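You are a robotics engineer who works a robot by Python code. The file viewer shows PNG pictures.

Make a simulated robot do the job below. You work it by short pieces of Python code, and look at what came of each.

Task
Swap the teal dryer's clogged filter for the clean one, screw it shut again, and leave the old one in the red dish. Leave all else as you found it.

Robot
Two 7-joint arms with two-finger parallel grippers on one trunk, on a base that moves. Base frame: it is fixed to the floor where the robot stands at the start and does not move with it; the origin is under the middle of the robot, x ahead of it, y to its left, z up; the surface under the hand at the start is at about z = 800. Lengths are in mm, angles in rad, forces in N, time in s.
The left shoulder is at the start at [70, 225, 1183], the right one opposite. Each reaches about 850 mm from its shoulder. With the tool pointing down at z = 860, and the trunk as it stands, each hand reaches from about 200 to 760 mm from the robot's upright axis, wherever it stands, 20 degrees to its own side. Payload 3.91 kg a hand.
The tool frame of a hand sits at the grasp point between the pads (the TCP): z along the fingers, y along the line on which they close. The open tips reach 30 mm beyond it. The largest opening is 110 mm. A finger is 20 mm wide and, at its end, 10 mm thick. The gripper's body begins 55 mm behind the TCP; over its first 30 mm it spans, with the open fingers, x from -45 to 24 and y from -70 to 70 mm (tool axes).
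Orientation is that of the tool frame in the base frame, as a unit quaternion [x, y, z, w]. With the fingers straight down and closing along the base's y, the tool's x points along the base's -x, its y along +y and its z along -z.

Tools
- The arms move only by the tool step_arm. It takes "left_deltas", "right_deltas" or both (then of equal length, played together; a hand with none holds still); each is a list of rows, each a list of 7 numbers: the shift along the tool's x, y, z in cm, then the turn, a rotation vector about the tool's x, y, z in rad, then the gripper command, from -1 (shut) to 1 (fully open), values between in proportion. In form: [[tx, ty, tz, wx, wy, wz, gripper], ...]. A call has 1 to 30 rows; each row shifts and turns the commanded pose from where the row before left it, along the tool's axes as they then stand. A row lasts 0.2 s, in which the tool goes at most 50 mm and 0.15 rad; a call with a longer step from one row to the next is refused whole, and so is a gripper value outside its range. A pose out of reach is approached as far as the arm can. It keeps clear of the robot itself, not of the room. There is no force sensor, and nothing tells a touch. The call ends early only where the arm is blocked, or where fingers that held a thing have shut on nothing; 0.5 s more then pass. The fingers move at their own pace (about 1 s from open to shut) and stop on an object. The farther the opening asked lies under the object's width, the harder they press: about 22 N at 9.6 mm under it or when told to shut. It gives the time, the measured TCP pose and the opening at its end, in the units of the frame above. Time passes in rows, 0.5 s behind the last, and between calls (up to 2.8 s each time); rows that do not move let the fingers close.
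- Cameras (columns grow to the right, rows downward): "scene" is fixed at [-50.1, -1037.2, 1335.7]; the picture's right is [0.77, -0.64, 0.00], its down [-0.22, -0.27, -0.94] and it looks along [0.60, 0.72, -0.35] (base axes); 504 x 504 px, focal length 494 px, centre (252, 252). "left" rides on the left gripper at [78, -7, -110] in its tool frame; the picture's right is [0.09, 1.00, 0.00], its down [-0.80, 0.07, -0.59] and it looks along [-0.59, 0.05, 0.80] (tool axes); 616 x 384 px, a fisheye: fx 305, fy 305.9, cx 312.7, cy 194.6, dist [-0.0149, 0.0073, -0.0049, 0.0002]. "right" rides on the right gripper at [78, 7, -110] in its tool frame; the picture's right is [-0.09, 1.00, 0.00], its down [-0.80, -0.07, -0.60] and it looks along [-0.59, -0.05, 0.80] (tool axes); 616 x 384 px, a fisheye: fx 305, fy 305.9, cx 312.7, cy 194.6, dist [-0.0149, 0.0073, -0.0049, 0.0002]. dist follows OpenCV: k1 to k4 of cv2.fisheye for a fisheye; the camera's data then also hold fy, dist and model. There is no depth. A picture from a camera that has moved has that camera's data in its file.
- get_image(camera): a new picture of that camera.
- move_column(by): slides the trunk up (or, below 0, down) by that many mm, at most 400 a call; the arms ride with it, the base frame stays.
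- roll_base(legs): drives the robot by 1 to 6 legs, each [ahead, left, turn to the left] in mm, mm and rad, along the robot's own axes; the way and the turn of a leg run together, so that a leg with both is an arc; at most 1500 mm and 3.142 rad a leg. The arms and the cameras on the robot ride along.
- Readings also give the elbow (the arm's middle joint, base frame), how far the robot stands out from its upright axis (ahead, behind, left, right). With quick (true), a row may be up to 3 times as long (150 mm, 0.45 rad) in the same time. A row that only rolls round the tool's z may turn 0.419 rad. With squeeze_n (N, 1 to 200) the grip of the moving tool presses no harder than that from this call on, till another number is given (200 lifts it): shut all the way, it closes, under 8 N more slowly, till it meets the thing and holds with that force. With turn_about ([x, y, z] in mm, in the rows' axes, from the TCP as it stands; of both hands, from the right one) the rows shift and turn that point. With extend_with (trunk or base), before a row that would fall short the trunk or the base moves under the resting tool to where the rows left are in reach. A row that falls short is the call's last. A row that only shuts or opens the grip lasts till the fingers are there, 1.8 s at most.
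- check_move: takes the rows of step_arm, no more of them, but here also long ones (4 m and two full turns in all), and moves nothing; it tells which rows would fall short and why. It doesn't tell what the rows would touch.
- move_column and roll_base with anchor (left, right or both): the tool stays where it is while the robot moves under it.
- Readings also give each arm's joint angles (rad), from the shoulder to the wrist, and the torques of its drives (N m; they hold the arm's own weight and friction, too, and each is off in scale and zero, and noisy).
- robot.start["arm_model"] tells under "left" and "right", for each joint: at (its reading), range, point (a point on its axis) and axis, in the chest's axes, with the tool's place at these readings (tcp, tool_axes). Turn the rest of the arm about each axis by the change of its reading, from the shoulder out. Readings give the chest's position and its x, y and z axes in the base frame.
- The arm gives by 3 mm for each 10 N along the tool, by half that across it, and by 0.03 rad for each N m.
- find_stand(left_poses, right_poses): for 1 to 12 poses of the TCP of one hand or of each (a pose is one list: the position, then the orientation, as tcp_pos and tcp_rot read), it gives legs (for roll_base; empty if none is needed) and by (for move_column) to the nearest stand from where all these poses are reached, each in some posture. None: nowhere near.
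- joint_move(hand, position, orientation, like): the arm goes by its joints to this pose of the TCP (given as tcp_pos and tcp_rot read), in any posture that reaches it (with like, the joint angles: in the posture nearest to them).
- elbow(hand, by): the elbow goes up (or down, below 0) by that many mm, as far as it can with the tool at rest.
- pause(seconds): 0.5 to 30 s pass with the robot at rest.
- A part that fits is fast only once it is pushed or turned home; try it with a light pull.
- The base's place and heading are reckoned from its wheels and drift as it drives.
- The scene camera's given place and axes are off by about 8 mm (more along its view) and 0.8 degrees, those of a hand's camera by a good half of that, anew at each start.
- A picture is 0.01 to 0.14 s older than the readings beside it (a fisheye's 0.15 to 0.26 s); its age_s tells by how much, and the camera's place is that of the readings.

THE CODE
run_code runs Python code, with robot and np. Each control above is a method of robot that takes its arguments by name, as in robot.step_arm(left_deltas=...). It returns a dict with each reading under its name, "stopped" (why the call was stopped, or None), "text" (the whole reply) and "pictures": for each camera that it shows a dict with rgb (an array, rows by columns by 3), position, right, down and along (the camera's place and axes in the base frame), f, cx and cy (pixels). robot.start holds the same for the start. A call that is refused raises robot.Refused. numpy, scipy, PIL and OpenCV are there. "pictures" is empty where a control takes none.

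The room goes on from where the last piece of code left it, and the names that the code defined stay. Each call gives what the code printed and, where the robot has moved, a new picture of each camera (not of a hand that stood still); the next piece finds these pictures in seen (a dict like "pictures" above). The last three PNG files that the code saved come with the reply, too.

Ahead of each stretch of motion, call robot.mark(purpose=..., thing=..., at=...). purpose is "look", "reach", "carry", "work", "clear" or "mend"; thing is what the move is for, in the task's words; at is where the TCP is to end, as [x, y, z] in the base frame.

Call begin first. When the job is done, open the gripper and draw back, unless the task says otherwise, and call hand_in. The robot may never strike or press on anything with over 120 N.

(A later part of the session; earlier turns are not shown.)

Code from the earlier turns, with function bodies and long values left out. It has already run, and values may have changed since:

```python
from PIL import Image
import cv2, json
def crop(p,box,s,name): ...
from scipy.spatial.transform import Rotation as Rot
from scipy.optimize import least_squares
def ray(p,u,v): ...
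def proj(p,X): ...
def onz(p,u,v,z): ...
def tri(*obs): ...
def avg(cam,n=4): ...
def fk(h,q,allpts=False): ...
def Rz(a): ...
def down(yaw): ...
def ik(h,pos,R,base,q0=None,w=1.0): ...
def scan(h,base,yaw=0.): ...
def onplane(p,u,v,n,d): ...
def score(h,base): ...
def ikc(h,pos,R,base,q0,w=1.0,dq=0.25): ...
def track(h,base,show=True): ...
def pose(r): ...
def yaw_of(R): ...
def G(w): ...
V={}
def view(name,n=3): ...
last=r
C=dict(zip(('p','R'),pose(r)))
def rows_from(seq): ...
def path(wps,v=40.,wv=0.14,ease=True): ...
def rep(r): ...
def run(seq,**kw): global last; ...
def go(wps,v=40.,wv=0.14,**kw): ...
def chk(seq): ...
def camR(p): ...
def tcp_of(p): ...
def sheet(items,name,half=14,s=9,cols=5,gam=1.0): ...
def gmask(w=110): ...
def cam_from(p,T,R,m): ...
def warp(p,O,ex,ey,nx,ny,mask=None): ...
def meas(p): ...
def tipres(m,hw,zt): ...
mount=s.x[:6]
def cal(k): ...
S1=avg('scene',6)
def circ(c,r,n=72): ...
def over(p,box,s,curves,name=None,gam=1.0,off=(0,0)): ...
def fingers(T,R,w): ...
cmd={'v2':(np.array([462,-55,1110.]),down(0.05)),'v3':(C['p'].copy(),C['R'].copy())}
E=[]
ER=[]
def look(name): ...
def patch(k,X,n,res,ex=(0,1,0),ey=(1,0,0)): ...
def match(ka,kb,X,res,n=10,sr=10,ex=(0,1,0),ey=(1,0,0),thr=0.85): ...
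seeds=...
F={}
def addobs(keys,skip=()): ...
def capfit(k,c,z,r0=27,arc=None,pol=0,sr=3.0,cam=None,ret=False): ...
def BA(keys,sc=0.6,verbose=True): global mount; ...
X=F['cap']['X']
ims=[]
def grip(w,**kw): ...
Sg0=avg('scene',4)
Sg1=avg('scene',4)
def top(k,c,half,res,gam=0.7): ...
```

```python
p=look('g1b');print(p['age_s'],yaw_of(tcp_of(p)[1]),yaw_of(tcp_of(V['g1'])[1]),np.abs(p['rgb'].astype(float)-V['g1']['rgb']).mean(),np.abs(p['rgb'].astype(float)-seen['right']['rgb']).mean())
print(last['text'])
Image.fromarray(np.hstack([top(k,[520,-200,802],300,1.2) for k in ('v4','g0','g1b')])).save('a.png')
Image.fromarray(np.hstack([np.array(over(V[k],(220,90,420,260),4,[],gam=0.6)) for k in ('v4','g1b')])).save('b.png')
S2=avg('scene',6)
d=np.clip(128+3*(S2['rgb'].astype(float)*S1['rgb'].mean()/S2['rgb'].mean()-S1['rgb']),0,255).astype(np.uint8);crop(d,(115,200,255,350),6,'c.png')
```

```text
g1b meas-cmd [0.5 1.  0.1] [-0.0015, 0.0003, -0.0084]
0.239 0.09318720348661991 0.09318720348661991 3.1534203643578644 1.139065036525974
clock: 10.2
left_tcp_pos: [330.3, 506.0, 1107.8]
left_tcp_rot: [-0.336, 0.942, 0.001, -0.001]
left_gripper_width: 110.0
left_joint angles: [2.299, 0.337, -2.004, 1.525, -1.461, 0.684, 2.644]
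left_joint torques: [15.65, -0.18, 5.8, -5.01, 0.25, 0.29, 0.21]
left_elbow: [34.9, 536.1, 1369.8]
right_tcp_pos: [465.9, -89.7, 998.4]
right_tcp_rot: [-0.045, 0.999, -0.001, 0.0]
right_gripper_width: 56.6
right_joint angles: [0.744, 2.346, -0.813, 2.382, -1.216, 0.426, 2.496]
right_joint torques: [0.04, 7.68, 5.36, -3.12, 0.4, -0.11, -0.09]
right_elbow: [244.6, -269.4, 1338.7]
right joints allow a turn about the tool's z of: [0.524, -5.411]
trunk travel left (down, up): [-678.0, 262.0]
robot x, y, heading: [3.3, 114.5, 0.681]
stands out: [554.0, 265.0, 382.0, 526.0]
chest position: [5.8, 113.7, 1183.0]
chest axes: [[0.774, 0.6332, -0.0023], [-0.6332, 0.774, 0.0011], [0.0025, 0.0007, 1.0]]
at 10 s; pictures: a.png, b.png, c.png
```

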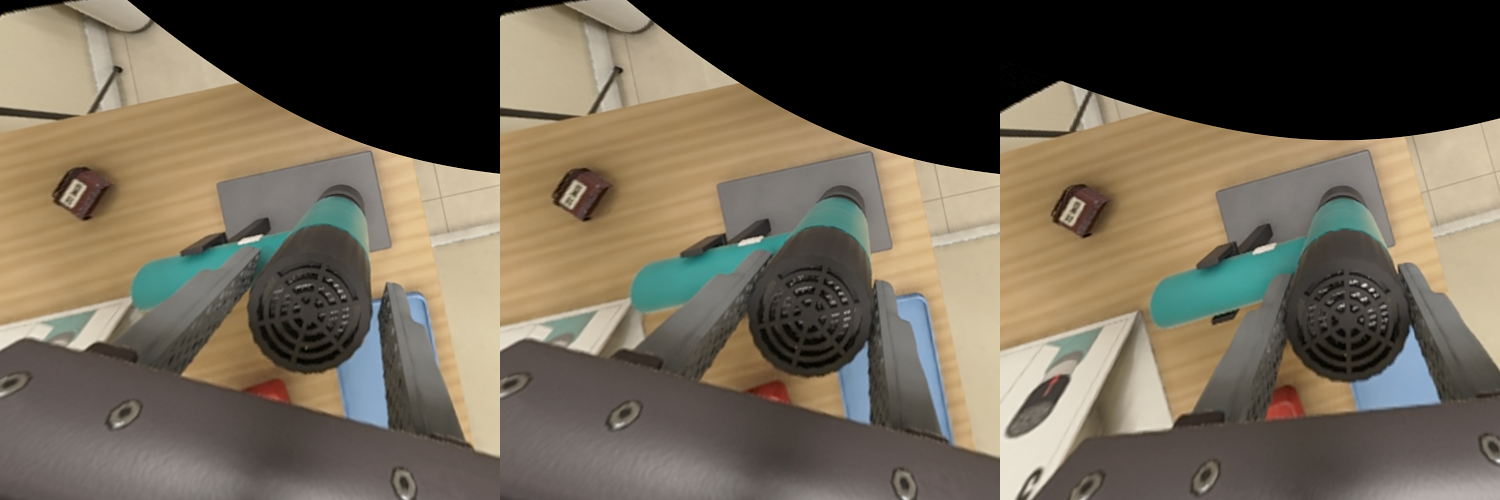

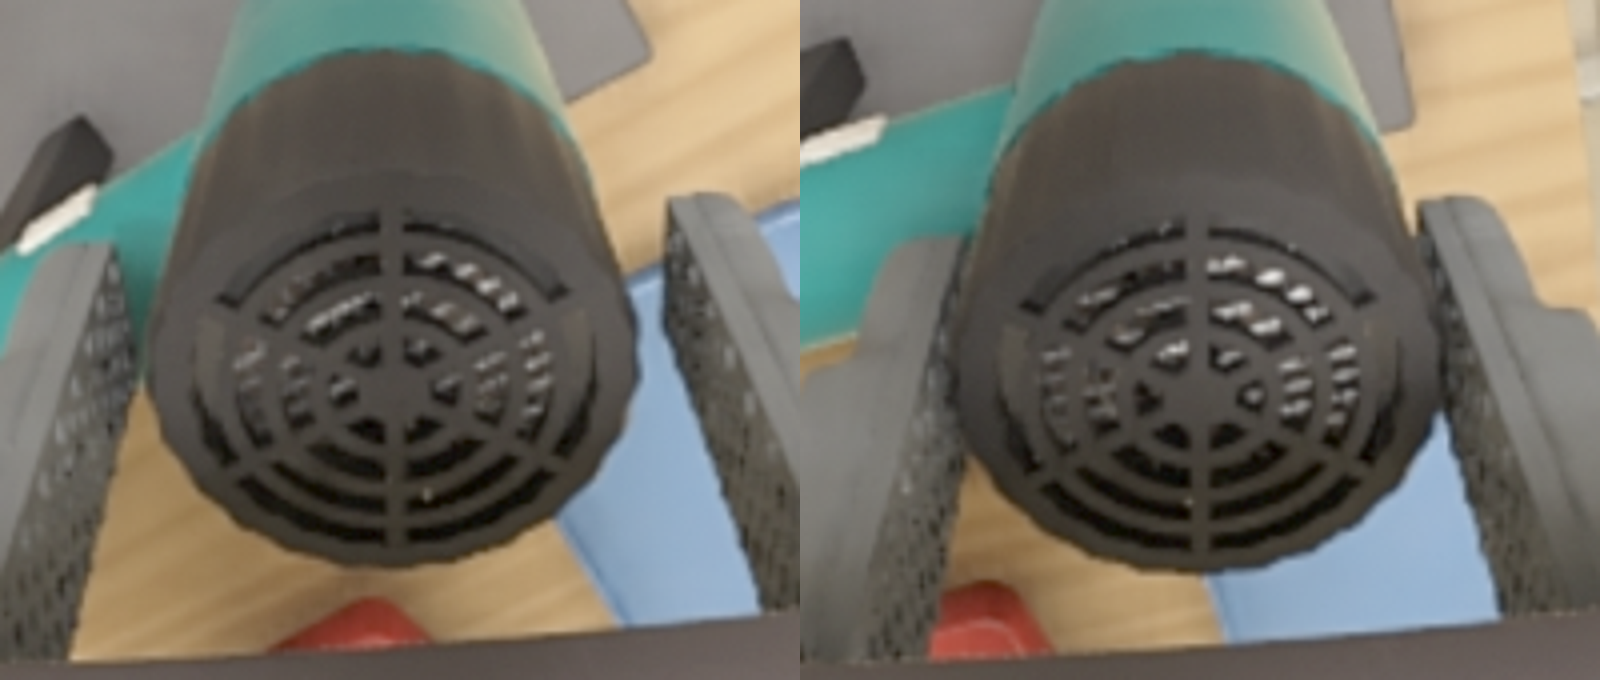

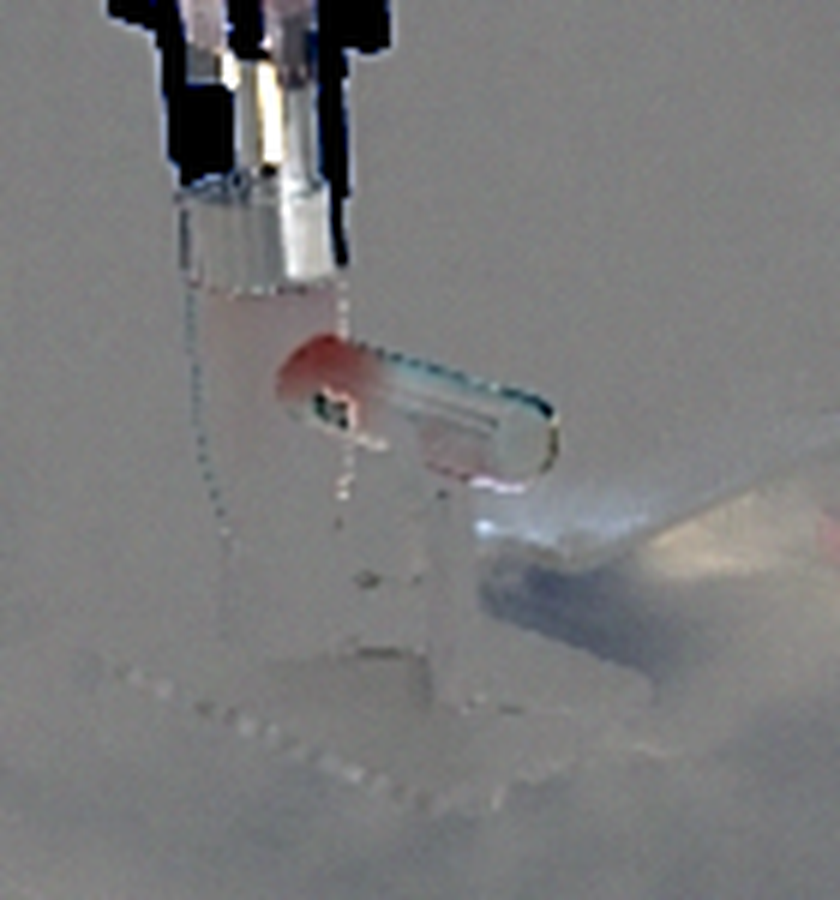

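```python
last=robot.pause(seconds=0.5);rep(last)
p=look('g1c')
Image.fromarray(np.hstack([top(k,[520,-200,802],300,1.2) for k in ('g0','g1b','g1c')])).save('a.png')
```

```text
t 10.7 stopped None pos [466.1 -89.9 998.4] err [-0.4  0.1  0.3] rot err [0. 0. 0.] yaw 0.1 w 56.6
   q [0.745, 2.347, -0.815, 2.381, -1.215, 0.428, 2.485] tq [0.5, 7.87, 5.05, -2.48, 0.11, -0.03, -0.11] chest [6.0, 113.8, 1182.9]
g1c meas-cmd [0.9 0.9 0.7] [0.0, 0.0012, -0.0009]
at 11 s; pictures: scene, a.png
```

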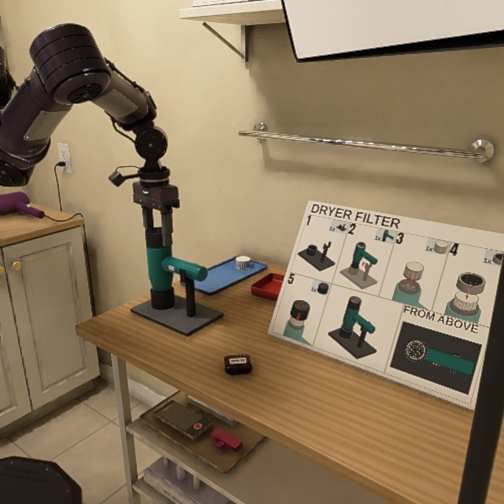

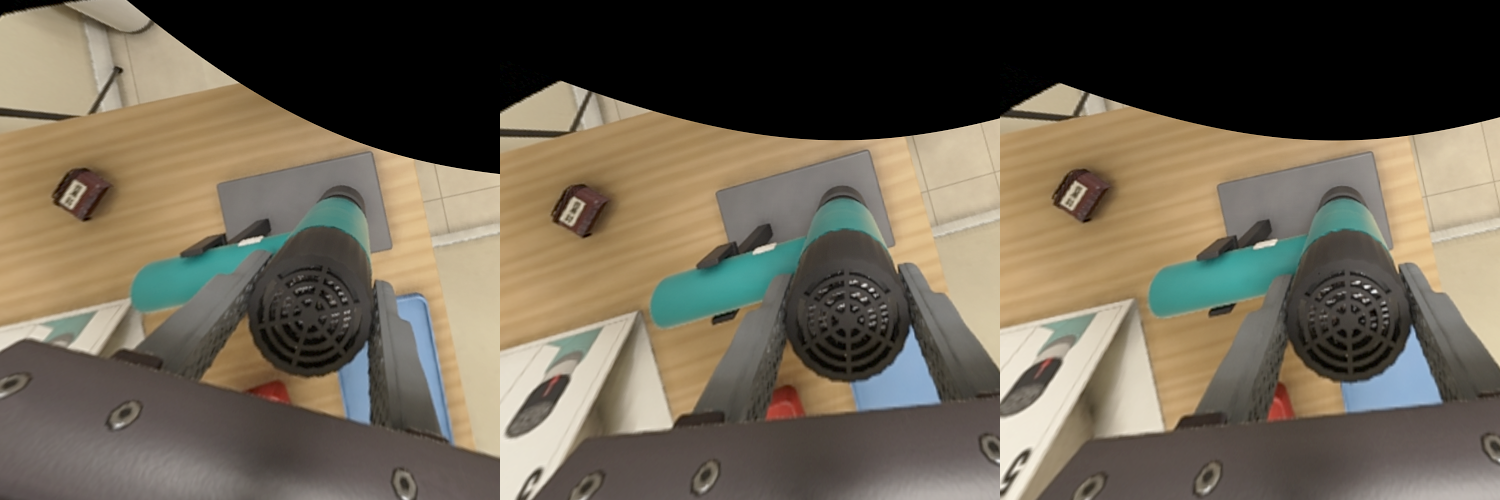

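```python
def look(name,wait=True):
    global last
    if wait: last=robot.pause(seconds=0.5)
    p=view(name);p['cmd']=(C['p'].copy(),C['R'].copy());T,R=meas(p);p['S']=avg('scene',4)
    print(name,'meas-cmd',(T-C['p']).round(1),Rot.from_matrix(R@C['R'].T).as_rotvec().round(4).tolist(),'w',last['right_gripper_width'],'tq',last['right_joint torques']);return p
robot.mark(purpose='work',thing="teal dryer's cap",at=[466.5,-90,999.7])
go([[466.5,-90,999.7,2.9,0]],wv=0.145)
look('g2')
def scn(keys,name,box=(130,205,215,300),s=6): Image.fromarray(np.hstack([np.array(over(V[k]['S'] if isinstance(k,str) else k,box,s,[],gam=0.7)) for k in keys])).save(name)
def hand(keys,name,box=(220,40,420,260),s=3.5,gam=0.7): Image.fromarray(np.hstack([np.array(over(V[k],box,s,[],gam=gam)) for k in keys])).save(name)
scn([S1,S2,'g2'],'a.png');hand(['g1c','g2'],'b.png')
```

```text
t 15.3 stopped None pos [465.2 -90.  999.9] err [-1.3  0.   0.2] rot err [0.    0.    0.001] yaw 2.9 w 56.6
   q [0.716, 2.379, -0.805, 2.386, -1.18, 0.445, -0.312] tq [0.65, 7.74, 5.63, -3.15, 0.6, -0.49, -0.05] chest [6.1, 114.4, 1181.4]
g2 meas-cmd [0.3 0.1 0.2] [0.0003, -0.0004, 0.0037] w 56.6 tq [0.94, 7.66, 5.3, -3.06, 0.49, -0.48, -0.03]
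at 16 s; pictures: scene, right, a.png, b.png
```

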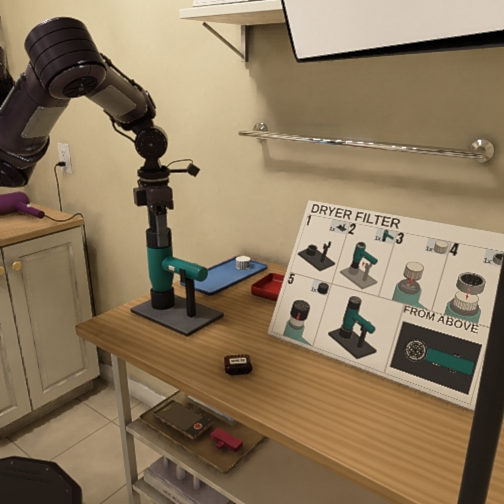

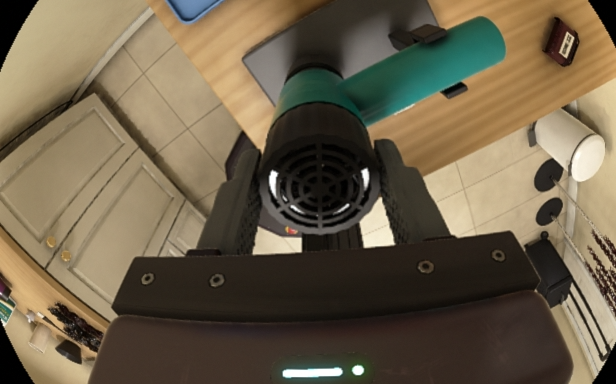

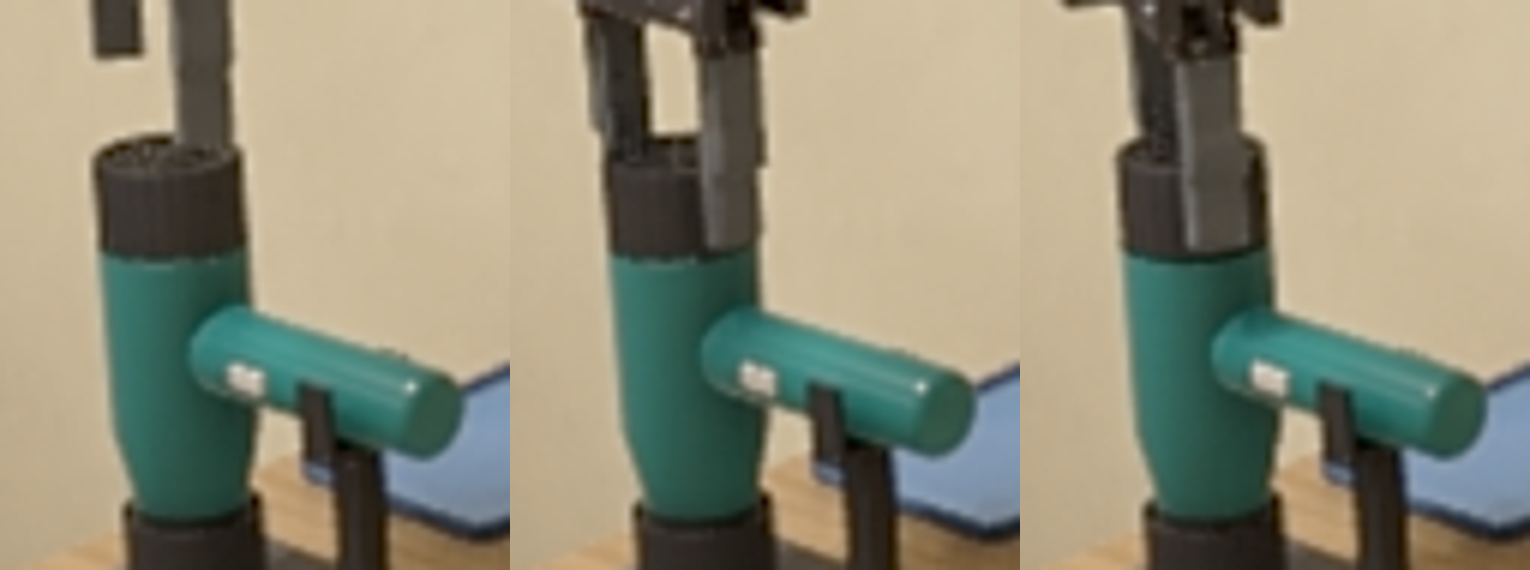

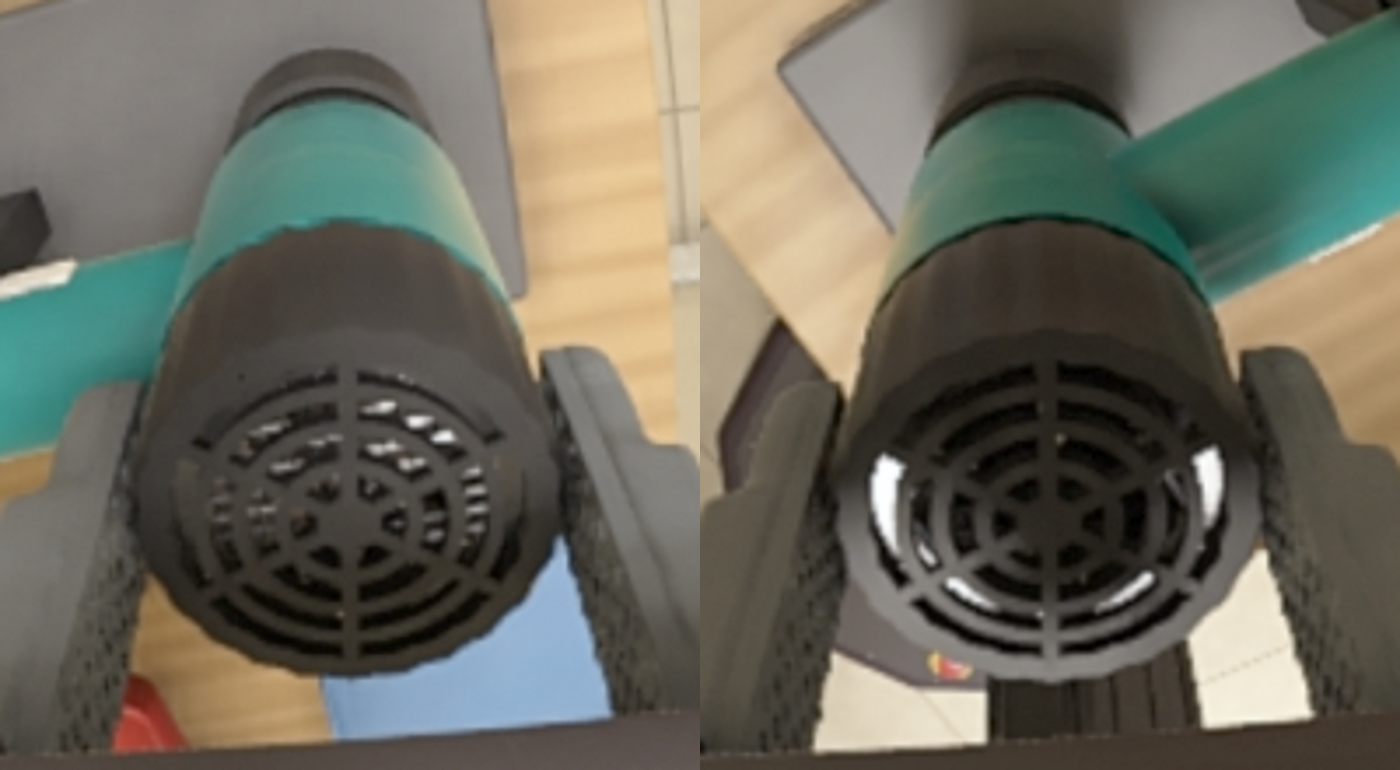

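```python
def shift(A,B,box):
    def ch(p):
        a=p['rgb'].astype(np.float32);return cv2.GaussianBlur((a[...,1]-a[...,0])/(a.sum(2)+20),(0,0),0.8)[box[1]:box[3],box[0]:box[2]].copy()
    W=np.eye(2,3,dtype=np.float32)
    try: cc,W=cv2.findTransformECC(ch(A),ch(B),W,cv2.MOTION_TRANSLATION,(3,100,1e-6),None,1)
    except Exception as e: return None
    return (W[:,2]*2.3).round(2),round(cc,3)
BODY=(142,256,178,296)
print('body shift mm (right,down)',shift(S1,V['g2']['S'],BODY))
robot.mark(purpose='work',thing="teal dryer's cap",at=[466.5,-90,1005])
run(np.vstack([path([[466.5,-90,1001.2,5.45,0]],wv=0.145),[[466.5,-90,1003.2,5.45,0],[466.5,-90,1005.2,5.45,0]]]))
look('g3')
print('body shift mm (right,down)',shift(S1,V['g3']['S'],BODY))
scn([S1,'g2','g3'],'a.png');hand(['g2','g3'],'b.png')
```

```text
body shift mm (right,down) (array([ 0.73, -0.02], dtype=float32), 0.996)
t 20.4 stopped None pos [ 467.3  -89.8 1003.4] err [ 0.8  0.2 -1.8] rot err [ 0.002  0.005 -0.003] yaw 5.45 w 56.6
   q [0.712, 2.379, -0.789, 2.382, -1.187, 0.457, -2.859] tq [1.29, 9.14, 7.04, -4.68, 0.27, -0.13, 0.04] chest [7.7, 114.2, 1183.6]
g3 meas-cmd [ 1.3  0.4 -1.8] [0.0029, 0.0039, -0.0023] w 56.6 tq [1.49, 8.87, 6.68, -4.7, 0.31, -0.27, 0.03]
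body shift mm (right,down) (array([ 0.19, -2.44], dtype=float32), 0.997)
at 21 s; pictures: scene, right, a.png, b.png
```

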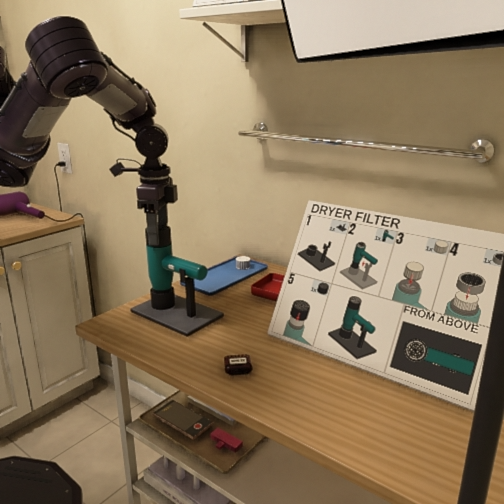

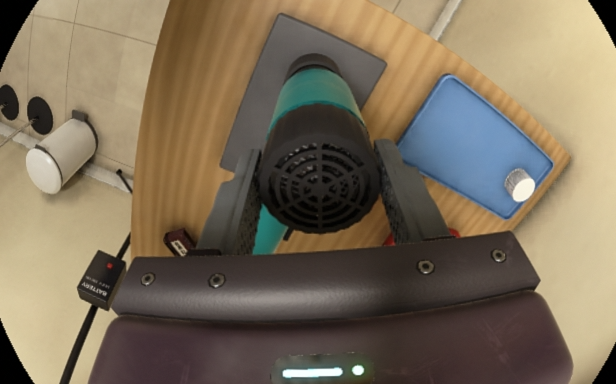

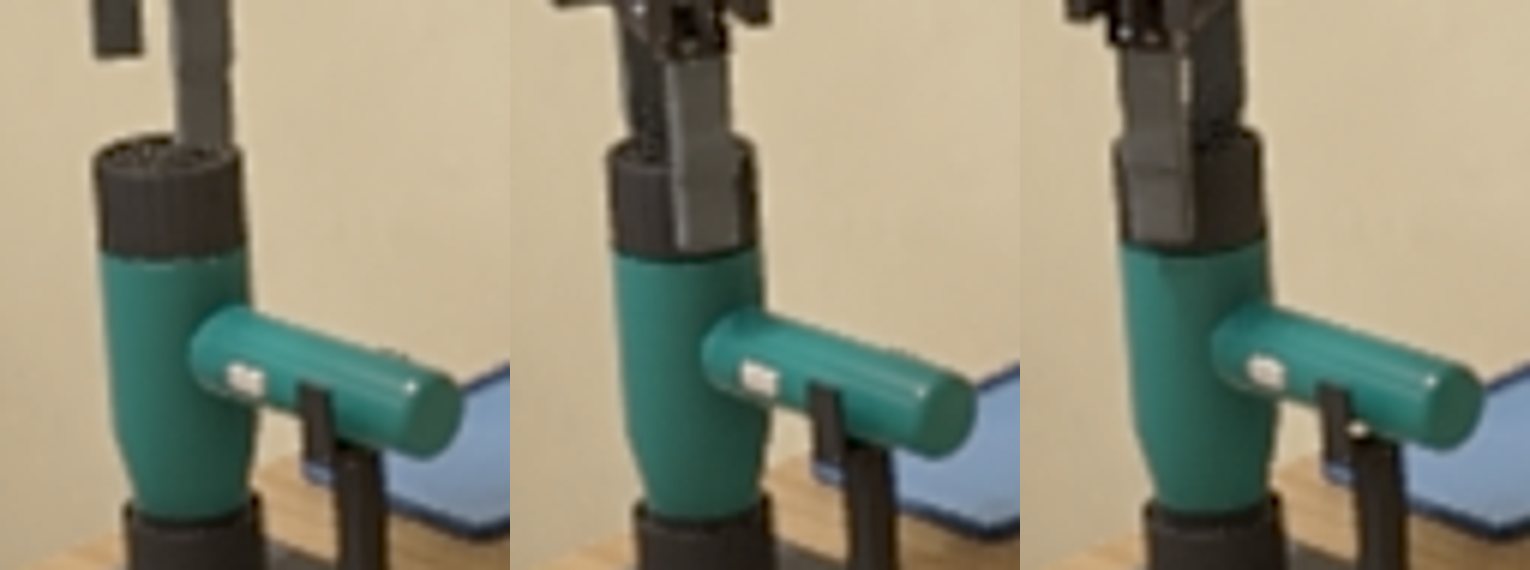

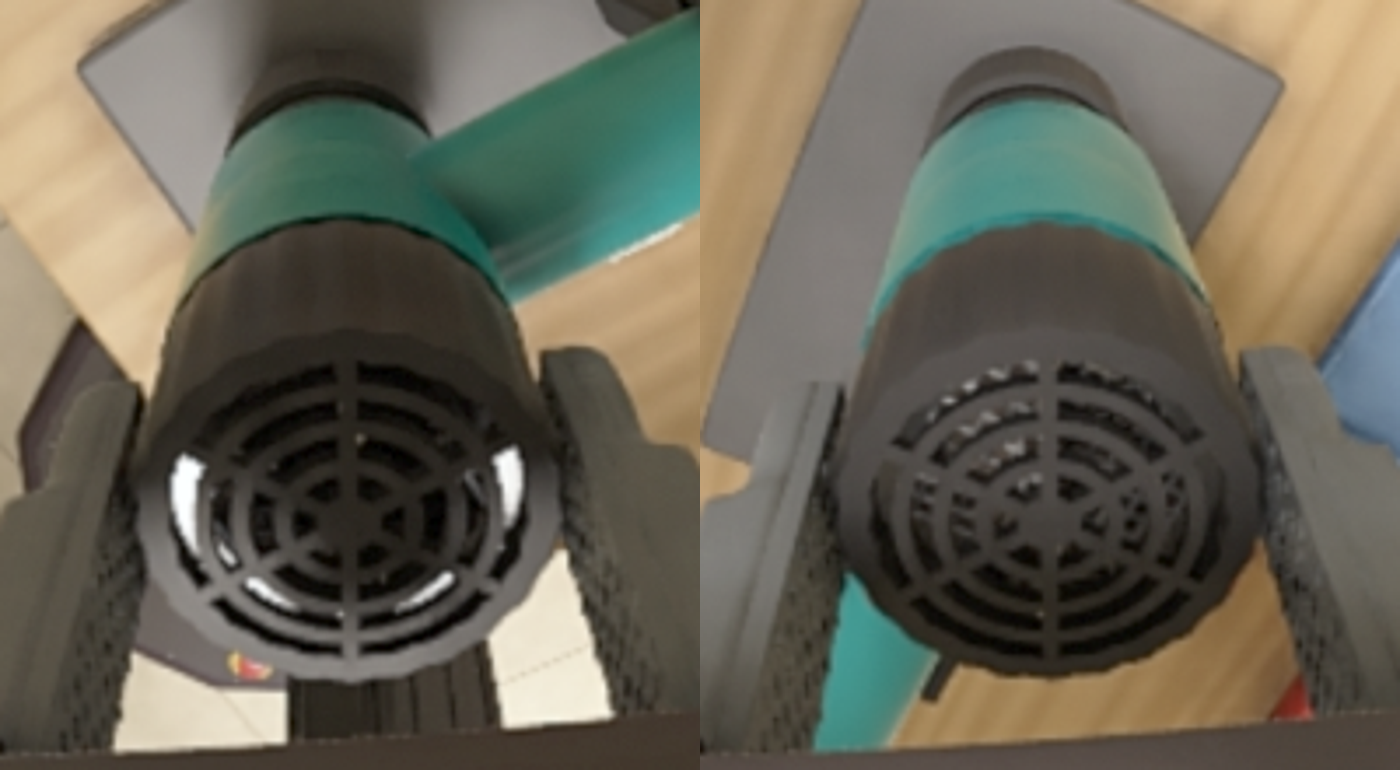

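```python
robot.mark(purpose='work',thing="teal dryer's cap",at=[466.5,-90,1006])
AX=[466.5,-90]
seq=[[*AX,1002.5,5.45,0],[*AX,1001,5.45,0],[*AX,1001,5.45,70]]+[[*AX,1001,y,70] for y in np.linspace(5.45,-0.25,15)[1:]]+[[*AX,1001,-0.25,70],[*AX,1001,-0.25,0]]
run(np.array(seq))
look('g4')
print('body shift mm (right,down)',shift(S1,V['g4']['S'],BODY))
go([[*AX,1003,3.3,0],[*AX,1006.5,3.9,0]],wv=0.145)
look('g5')
print('body shift mm (right,down)',shift(S1,V['g5']['S'],BODY))
scn([S1,'g4','g5'],'a.png');hand(['g4','g5'],'b.png')
```

```text
t 26.2 stopped None pos [ 466.9  -89.5 1000.3] err [ 0.4  0.5 -0.7] rot err [ 0.002 -0.    -0.003] yaw -0.25 w 56.2
   q [0.791, 2.327, -0.822, 2.377, -1.262, 0.424, 2.826] tq [0.83, 8.18, 5.31, -2.55, 0.11, 0.12, -0.01] chest [7.5, 114.2, 1183.4]
g4 meas-cmd [ 1.4  0.6 -0.3] [0.0025, -0.0005, -0.0034] w 56.2 tq [0.7, 7.76, 5.52, -3.0, 0.03, 0.14, 0.02]
body shift mm (right,down) (array([0.25, 0.23], dtype=float32), 0.999)
t 33.1 stopped None pos [ 467.2  -90.3 1004.6] err [ 0.7 -0.3 -1.9] rot err [-0.002 -0.001 -0.   ] yaw 3.9 w 56.2
   q [0.74, 2.365, -0.794, 2.382, -1.216, 0.45, -1.314] tq [1.04, 8.36, 6.91, -4.03, 0.17, -0.48, -0.05] chest [6.2, 114.3, 1183.4]
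g5 meas-cmd [ 0.8 -0.2 -1.8] [-0.0005, 0.0001, -0.0005] w 56.2 tq [1.09, 8.47, 6.51, -4.26, 0.1, -0.31, 0.0]
body shift mm (right,down) (array([ 0.76, -2.85], dtype=float32), 0.995)
at 34 s; pictures: scene, right, a.png, b.png
```

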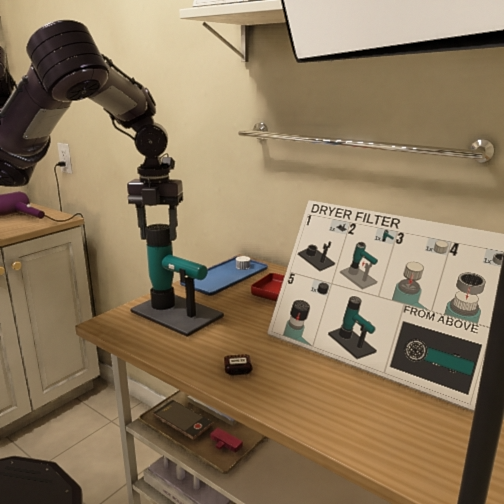

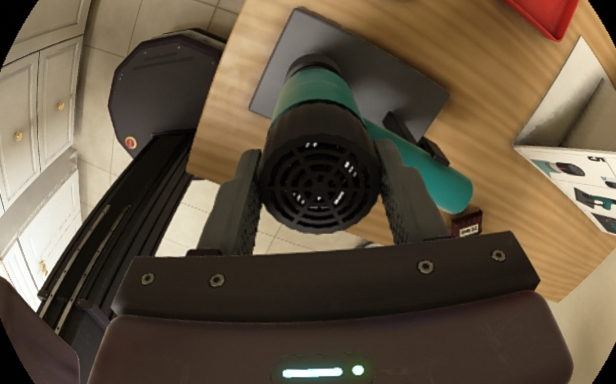

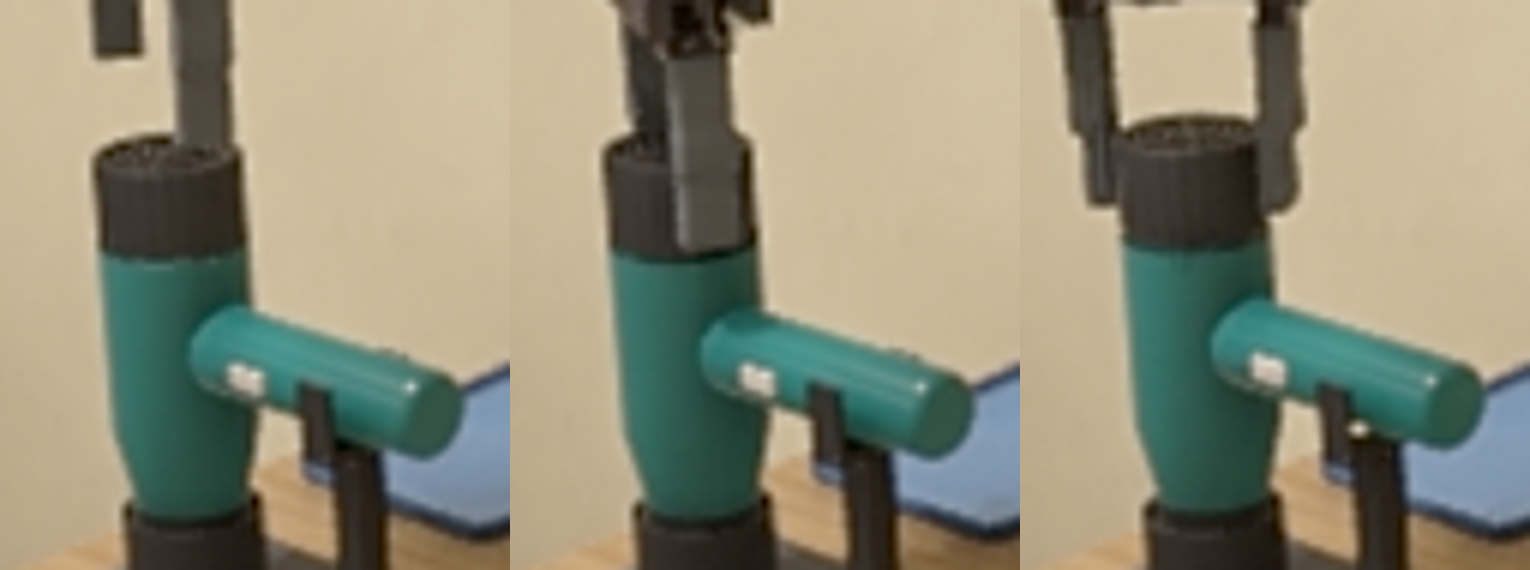

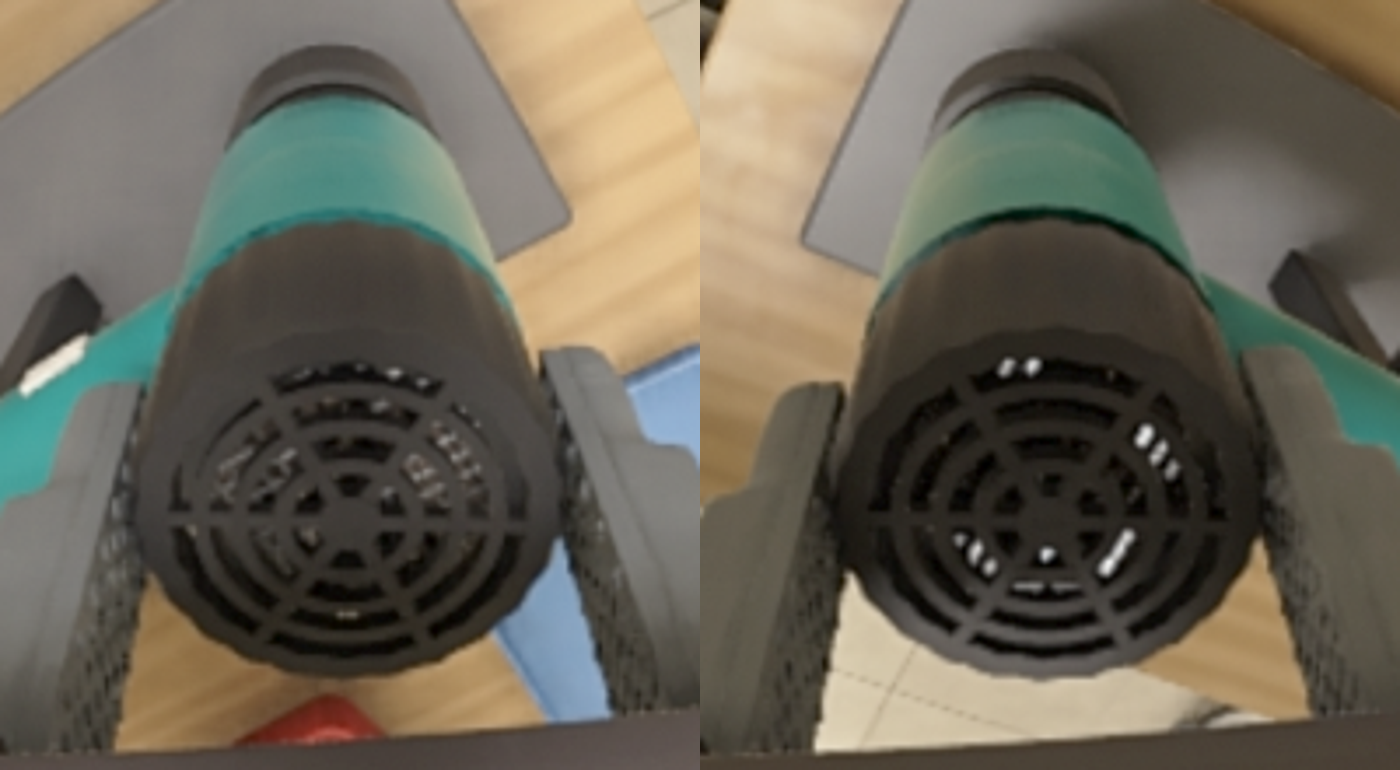

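```python
hand(['g0','g2','g3','g4','g5'],'a.png',box=(298,85,334,115),s=9,gam=0.6)
for k in ('g0','g1c','g2','g3','g4','g5'):
    a=V[k]['rgb'][94:110,310:322].astype(float).mean(1);print(k,'G',a[:,1].round().astype(int),'R',a[:,0].round().astype(int))
scn([S1,'g2','g3','g4','g5'],'b.png',box=(142,220,176,256),s=9)
```

```text
g0 G [101 101 101 101 101 101 101  91  57  43  40  38  37  36  36  35] R [45 45 45 45 46 46 48 44 24 27 37 42 43 42 41 40]
g1c G [115 115 115 115 115 116 115 107  79  62  50  44  42  42  41  40] R [52 51 51 51 51 51 52 48 34 37 42 46 48 48 47 46]
g2 G [64 65 66 65 66 66 55 34 16 23 29 30 29 29 29 28] R [27 28 28 28 29 31 26 14  6 23 33 36 35 35 34 33]
g3 G [113 114 114 115 115 113 104  89  86  71  56  47  45  44  43  42] R [54 54 54 54 55 52 40 26 34 40 46 49 51 51 50 49]
g4 G [107 107 107 108 108  98  86  78  72  56  46  42  41  40  39  38] R [48 48 48 49 48 37 25 24 33 37 43 46 47 47 46 45]
g5 G [86 86 87 87 73 40 14 11 16 30 38 39 38 36 35 34] R [52 52 53 55 46 20  1  3 13 32 43 46 45 43 42 40]
at 34 s; pictures: a.png, b.png
```

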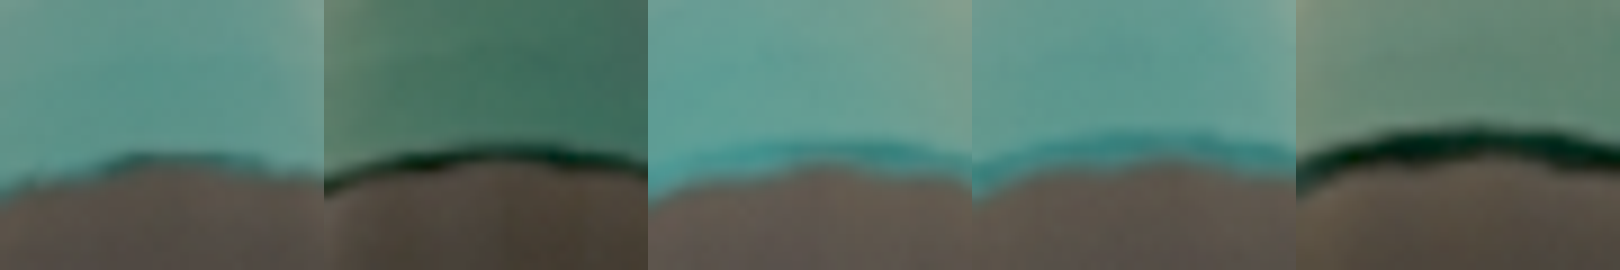

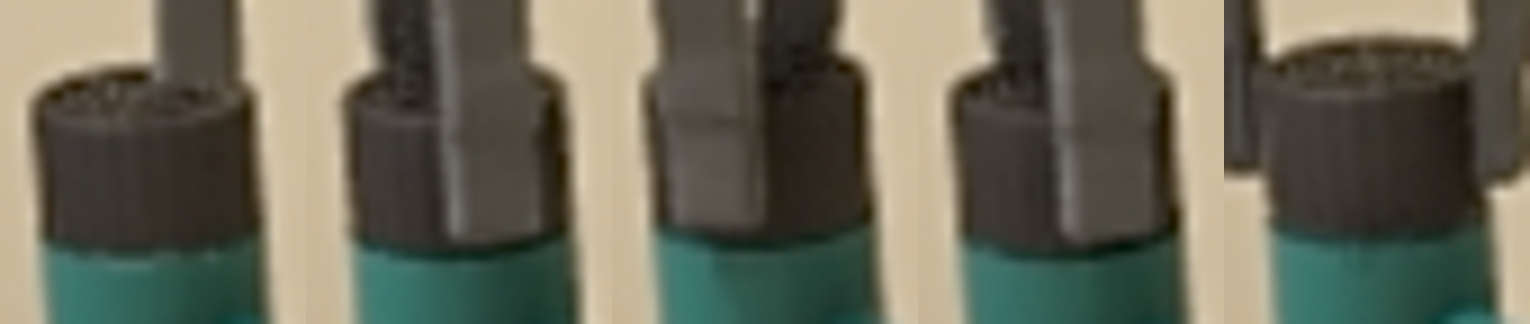

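```python
robot.mark(purpose='work',thing="teal dryer's cap",at=[466.5,-90,1006.5])
go([[*AX,1006.5,5.5,0]],wv=0.145)
look('g6')
print('body shift mm (right,down)',shift(S1,V['g6']['S'],BODY))
scn([S1,'g5','g6'],'a.png');hand(['g4','g5','g6'],'b.png',box=(280,75,350,125),s=7,gam=0.6)
```

```text
t 36.7 stopped None pos [ 467.5  -90.2 1004.3] err [ 1.  -0.2 -2.2] rot err [-0.001  0.003  0.004] yaw 5.5 w 56.2
   q [0.677, 2.41, -0.78, 2.384, -1.145, 0.473, -2.906] tq [1.25, 8.44, 6.49, -4.6, 0.03, -0.11, 0.0] chest [6.9, 114.1, 1182.5]
g6 meas-cmd [ 1.7  0.3 -2.1] [0.0017, 0.0029, 0.0] w 56.2 tq [1.48, 8.52, 6.26, -3.85, 0.1, -0.22, 0.03]
body shift mm (right,down) (array([ 0.33, -1.61], dtype=float32), 0.997)
at 37 s; pictures: scene, right, a.png, b.png
```

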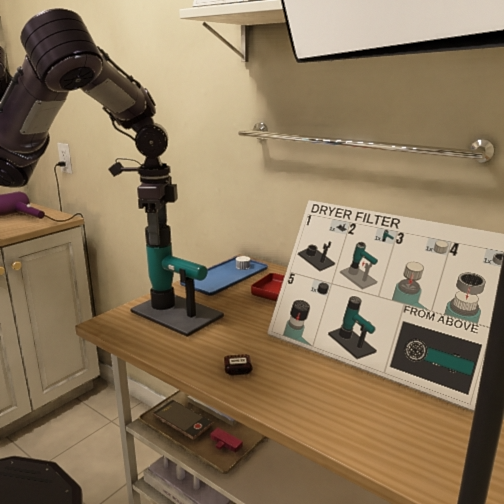

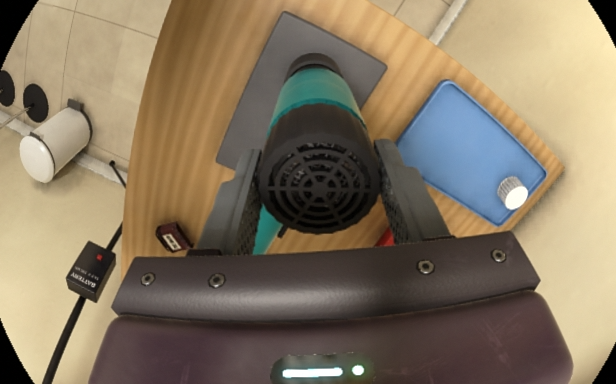

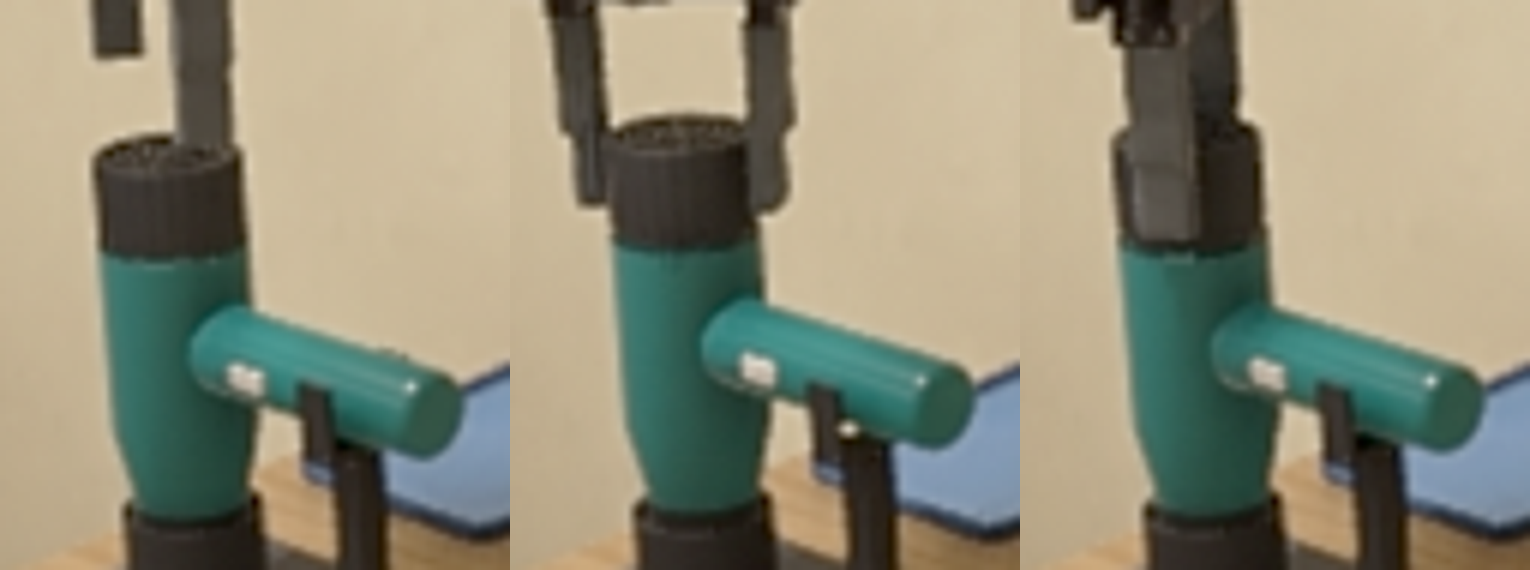

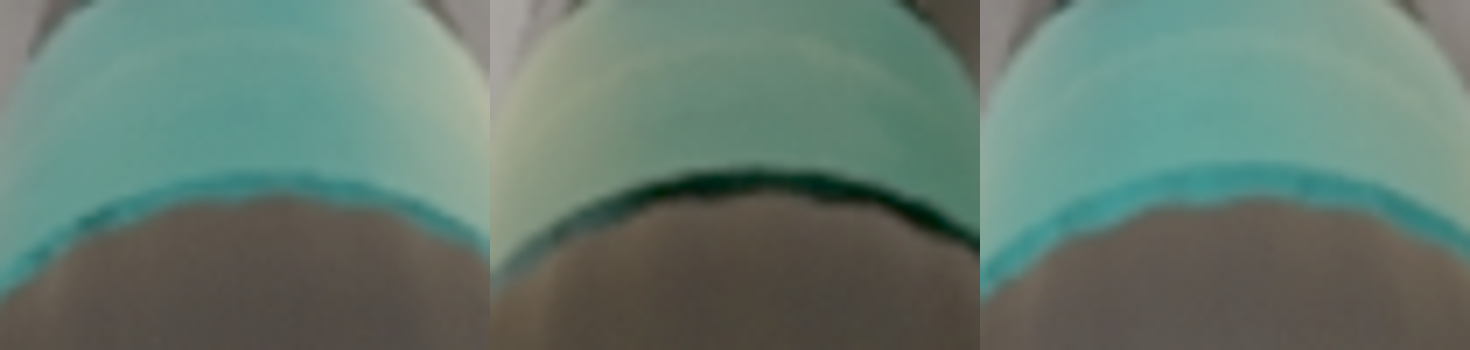

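```python
robot.mark(purpose='work',thing="teal dryer's cap",at=[466.5,-90,1008])
z=1003.6
seq=[[*AX,z+0.8,5.5,0],[*AX,z,5.5,0],[*AX,z,5.5,70]]+[[*AX,z,y,70] for y in np.linspace(5.5,-0.25,15)[1:]]+[[*AX,z,-0.25,70],[*AX,z,-0.25,0]]
run(np.array(seq))
go([[*AX,1008.3,1.6,0]],wv=0.145)
look('g7')
print('body shift mm (right,down)',shift(S1,V['g7']['S'],BODY))
scn([S1,'g6','g7'],'a.png');hand(['g5','g6','g7'],'b.png',box=(280,75,350,125),s=7,gam=0.6)
```

```text
t 42.5 stopped None pos [ 467.3  -89.9 1001.9] err [ 0.8  0.1 -1.7] rot err [-0.    -0.002 -0.003] yaw -0.25 w 56.5
   q [0.827, 2.304, -0.824, 2.374, -1.306, 0.417, 2.817] tq [0.55, 7.64, 5.55, -3.02, 0.08, 0.08, -0.04] chest [6.6, 114.3, 1182.5]
t 45.9 stopped None pos [ 465.8  -90.8 1007.1] err [-0.7 -0.8 -1.2] rot err [-0.001 -0.001 -0.004] yaw 1.6 w 56.5
   q [0.705, 2.4, -0.782, 2.384, -1.176, 0.469, 0.99] tq [0.06, 7.64, 5.67, -3.52, -0.09, -0.05, 0.08] chest [6.5, 114.4, 1182.3]
g7 meas-cmd [ 0.5 -0.8 -1.1] [-0.0031, -0.0005, -0.0042] w 56.5 tq [0.78, 7.96, 5.33, -3.21, 0.04, 0.05, 0.04]
body shift mm (right,down) (array([0.27, 0.08], dtype=float32), 0.999)
at 46 s; pictures: scene, right, a.png, b.png
```

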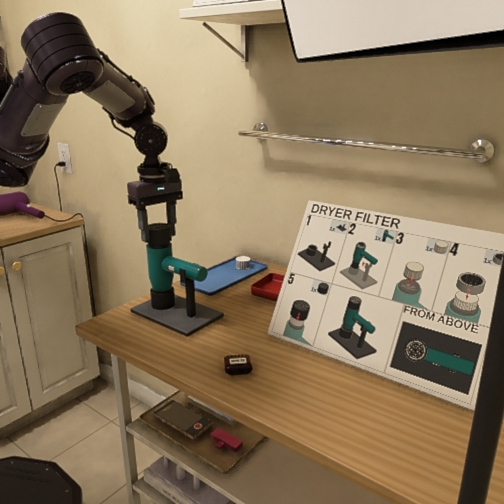

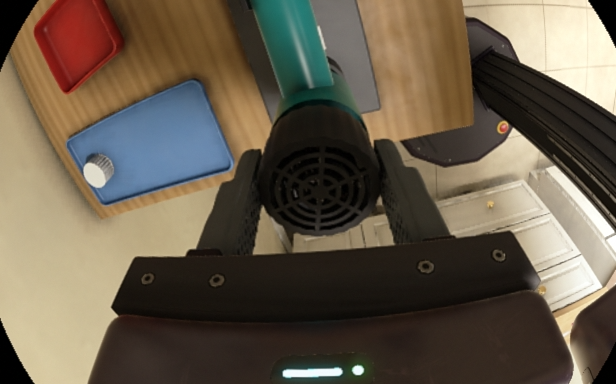

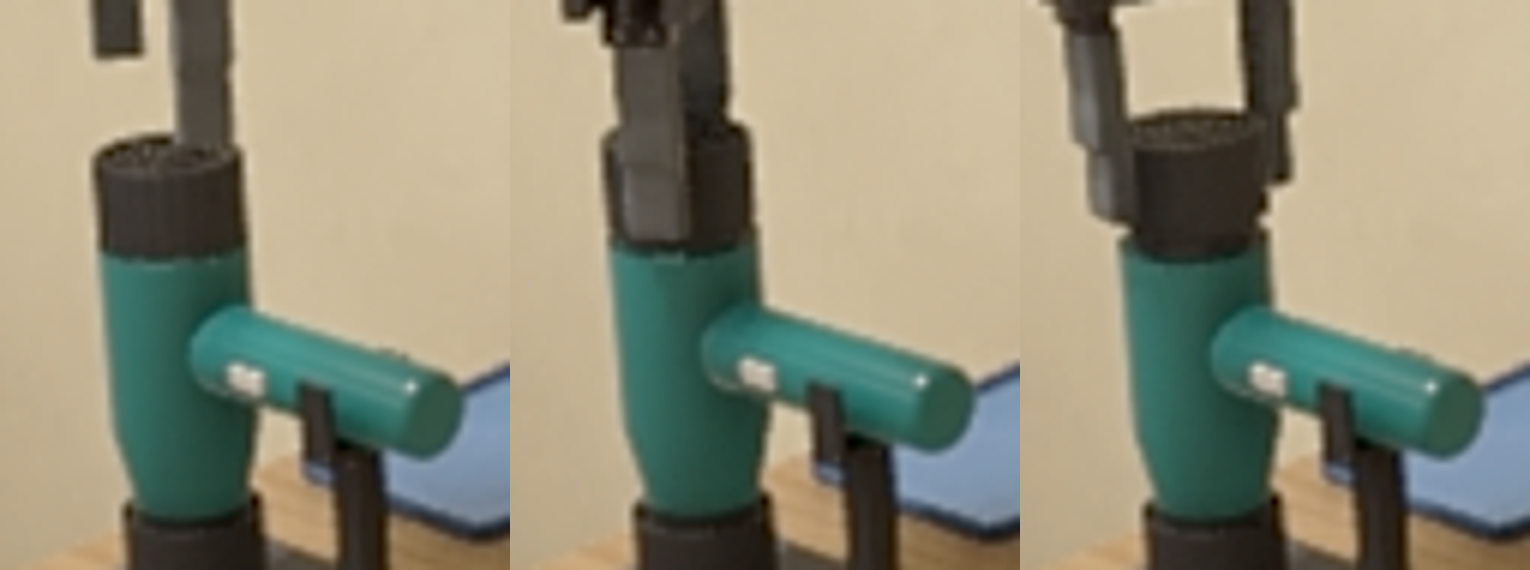

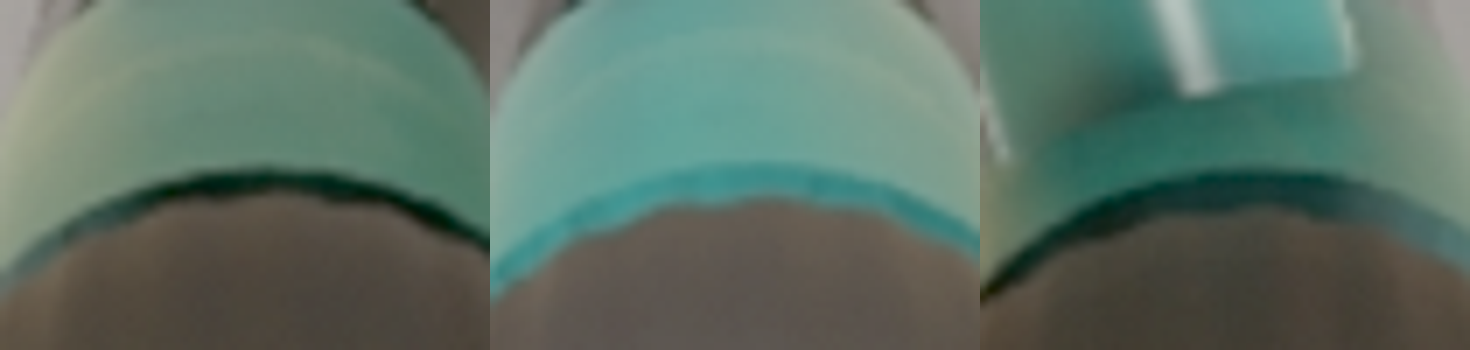

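```python
KS=['v1','g0','g1c','g2','g3','g4','g5','g6','g7']
for k in V: V[k].pop('fit',None)
mount=np.array([2.8,-3,0.5,0,0,0.])
ims=[warp(cal(k),[260,-440,803],[0,1.1,0],[1.1,0,0],500,545) for k in ('v1','g1c','g2','g3','g5','g7')]
Image.fromarray(np.vstack([np.hstack(ims[:3]),np.hstack(ims[3:])])).save('a.png')
sheet([(V['g2'],259.5,148.5,'L56.6'),(V['g2'],374.3,139.8,'R56.6'),(V['g5'],259.5,148.5,'L56.2'),(V['g5'],374.3,139.8,'R56.2'),(V['g3'],259.5,148.5,'L56.6'),(V['g3'],374.3,139.8,'R56.6')],'b.png',half=10,s=12,cols=6,gam=0.7)
```

```text
at 46 s; pictures: a.png, b.png
```

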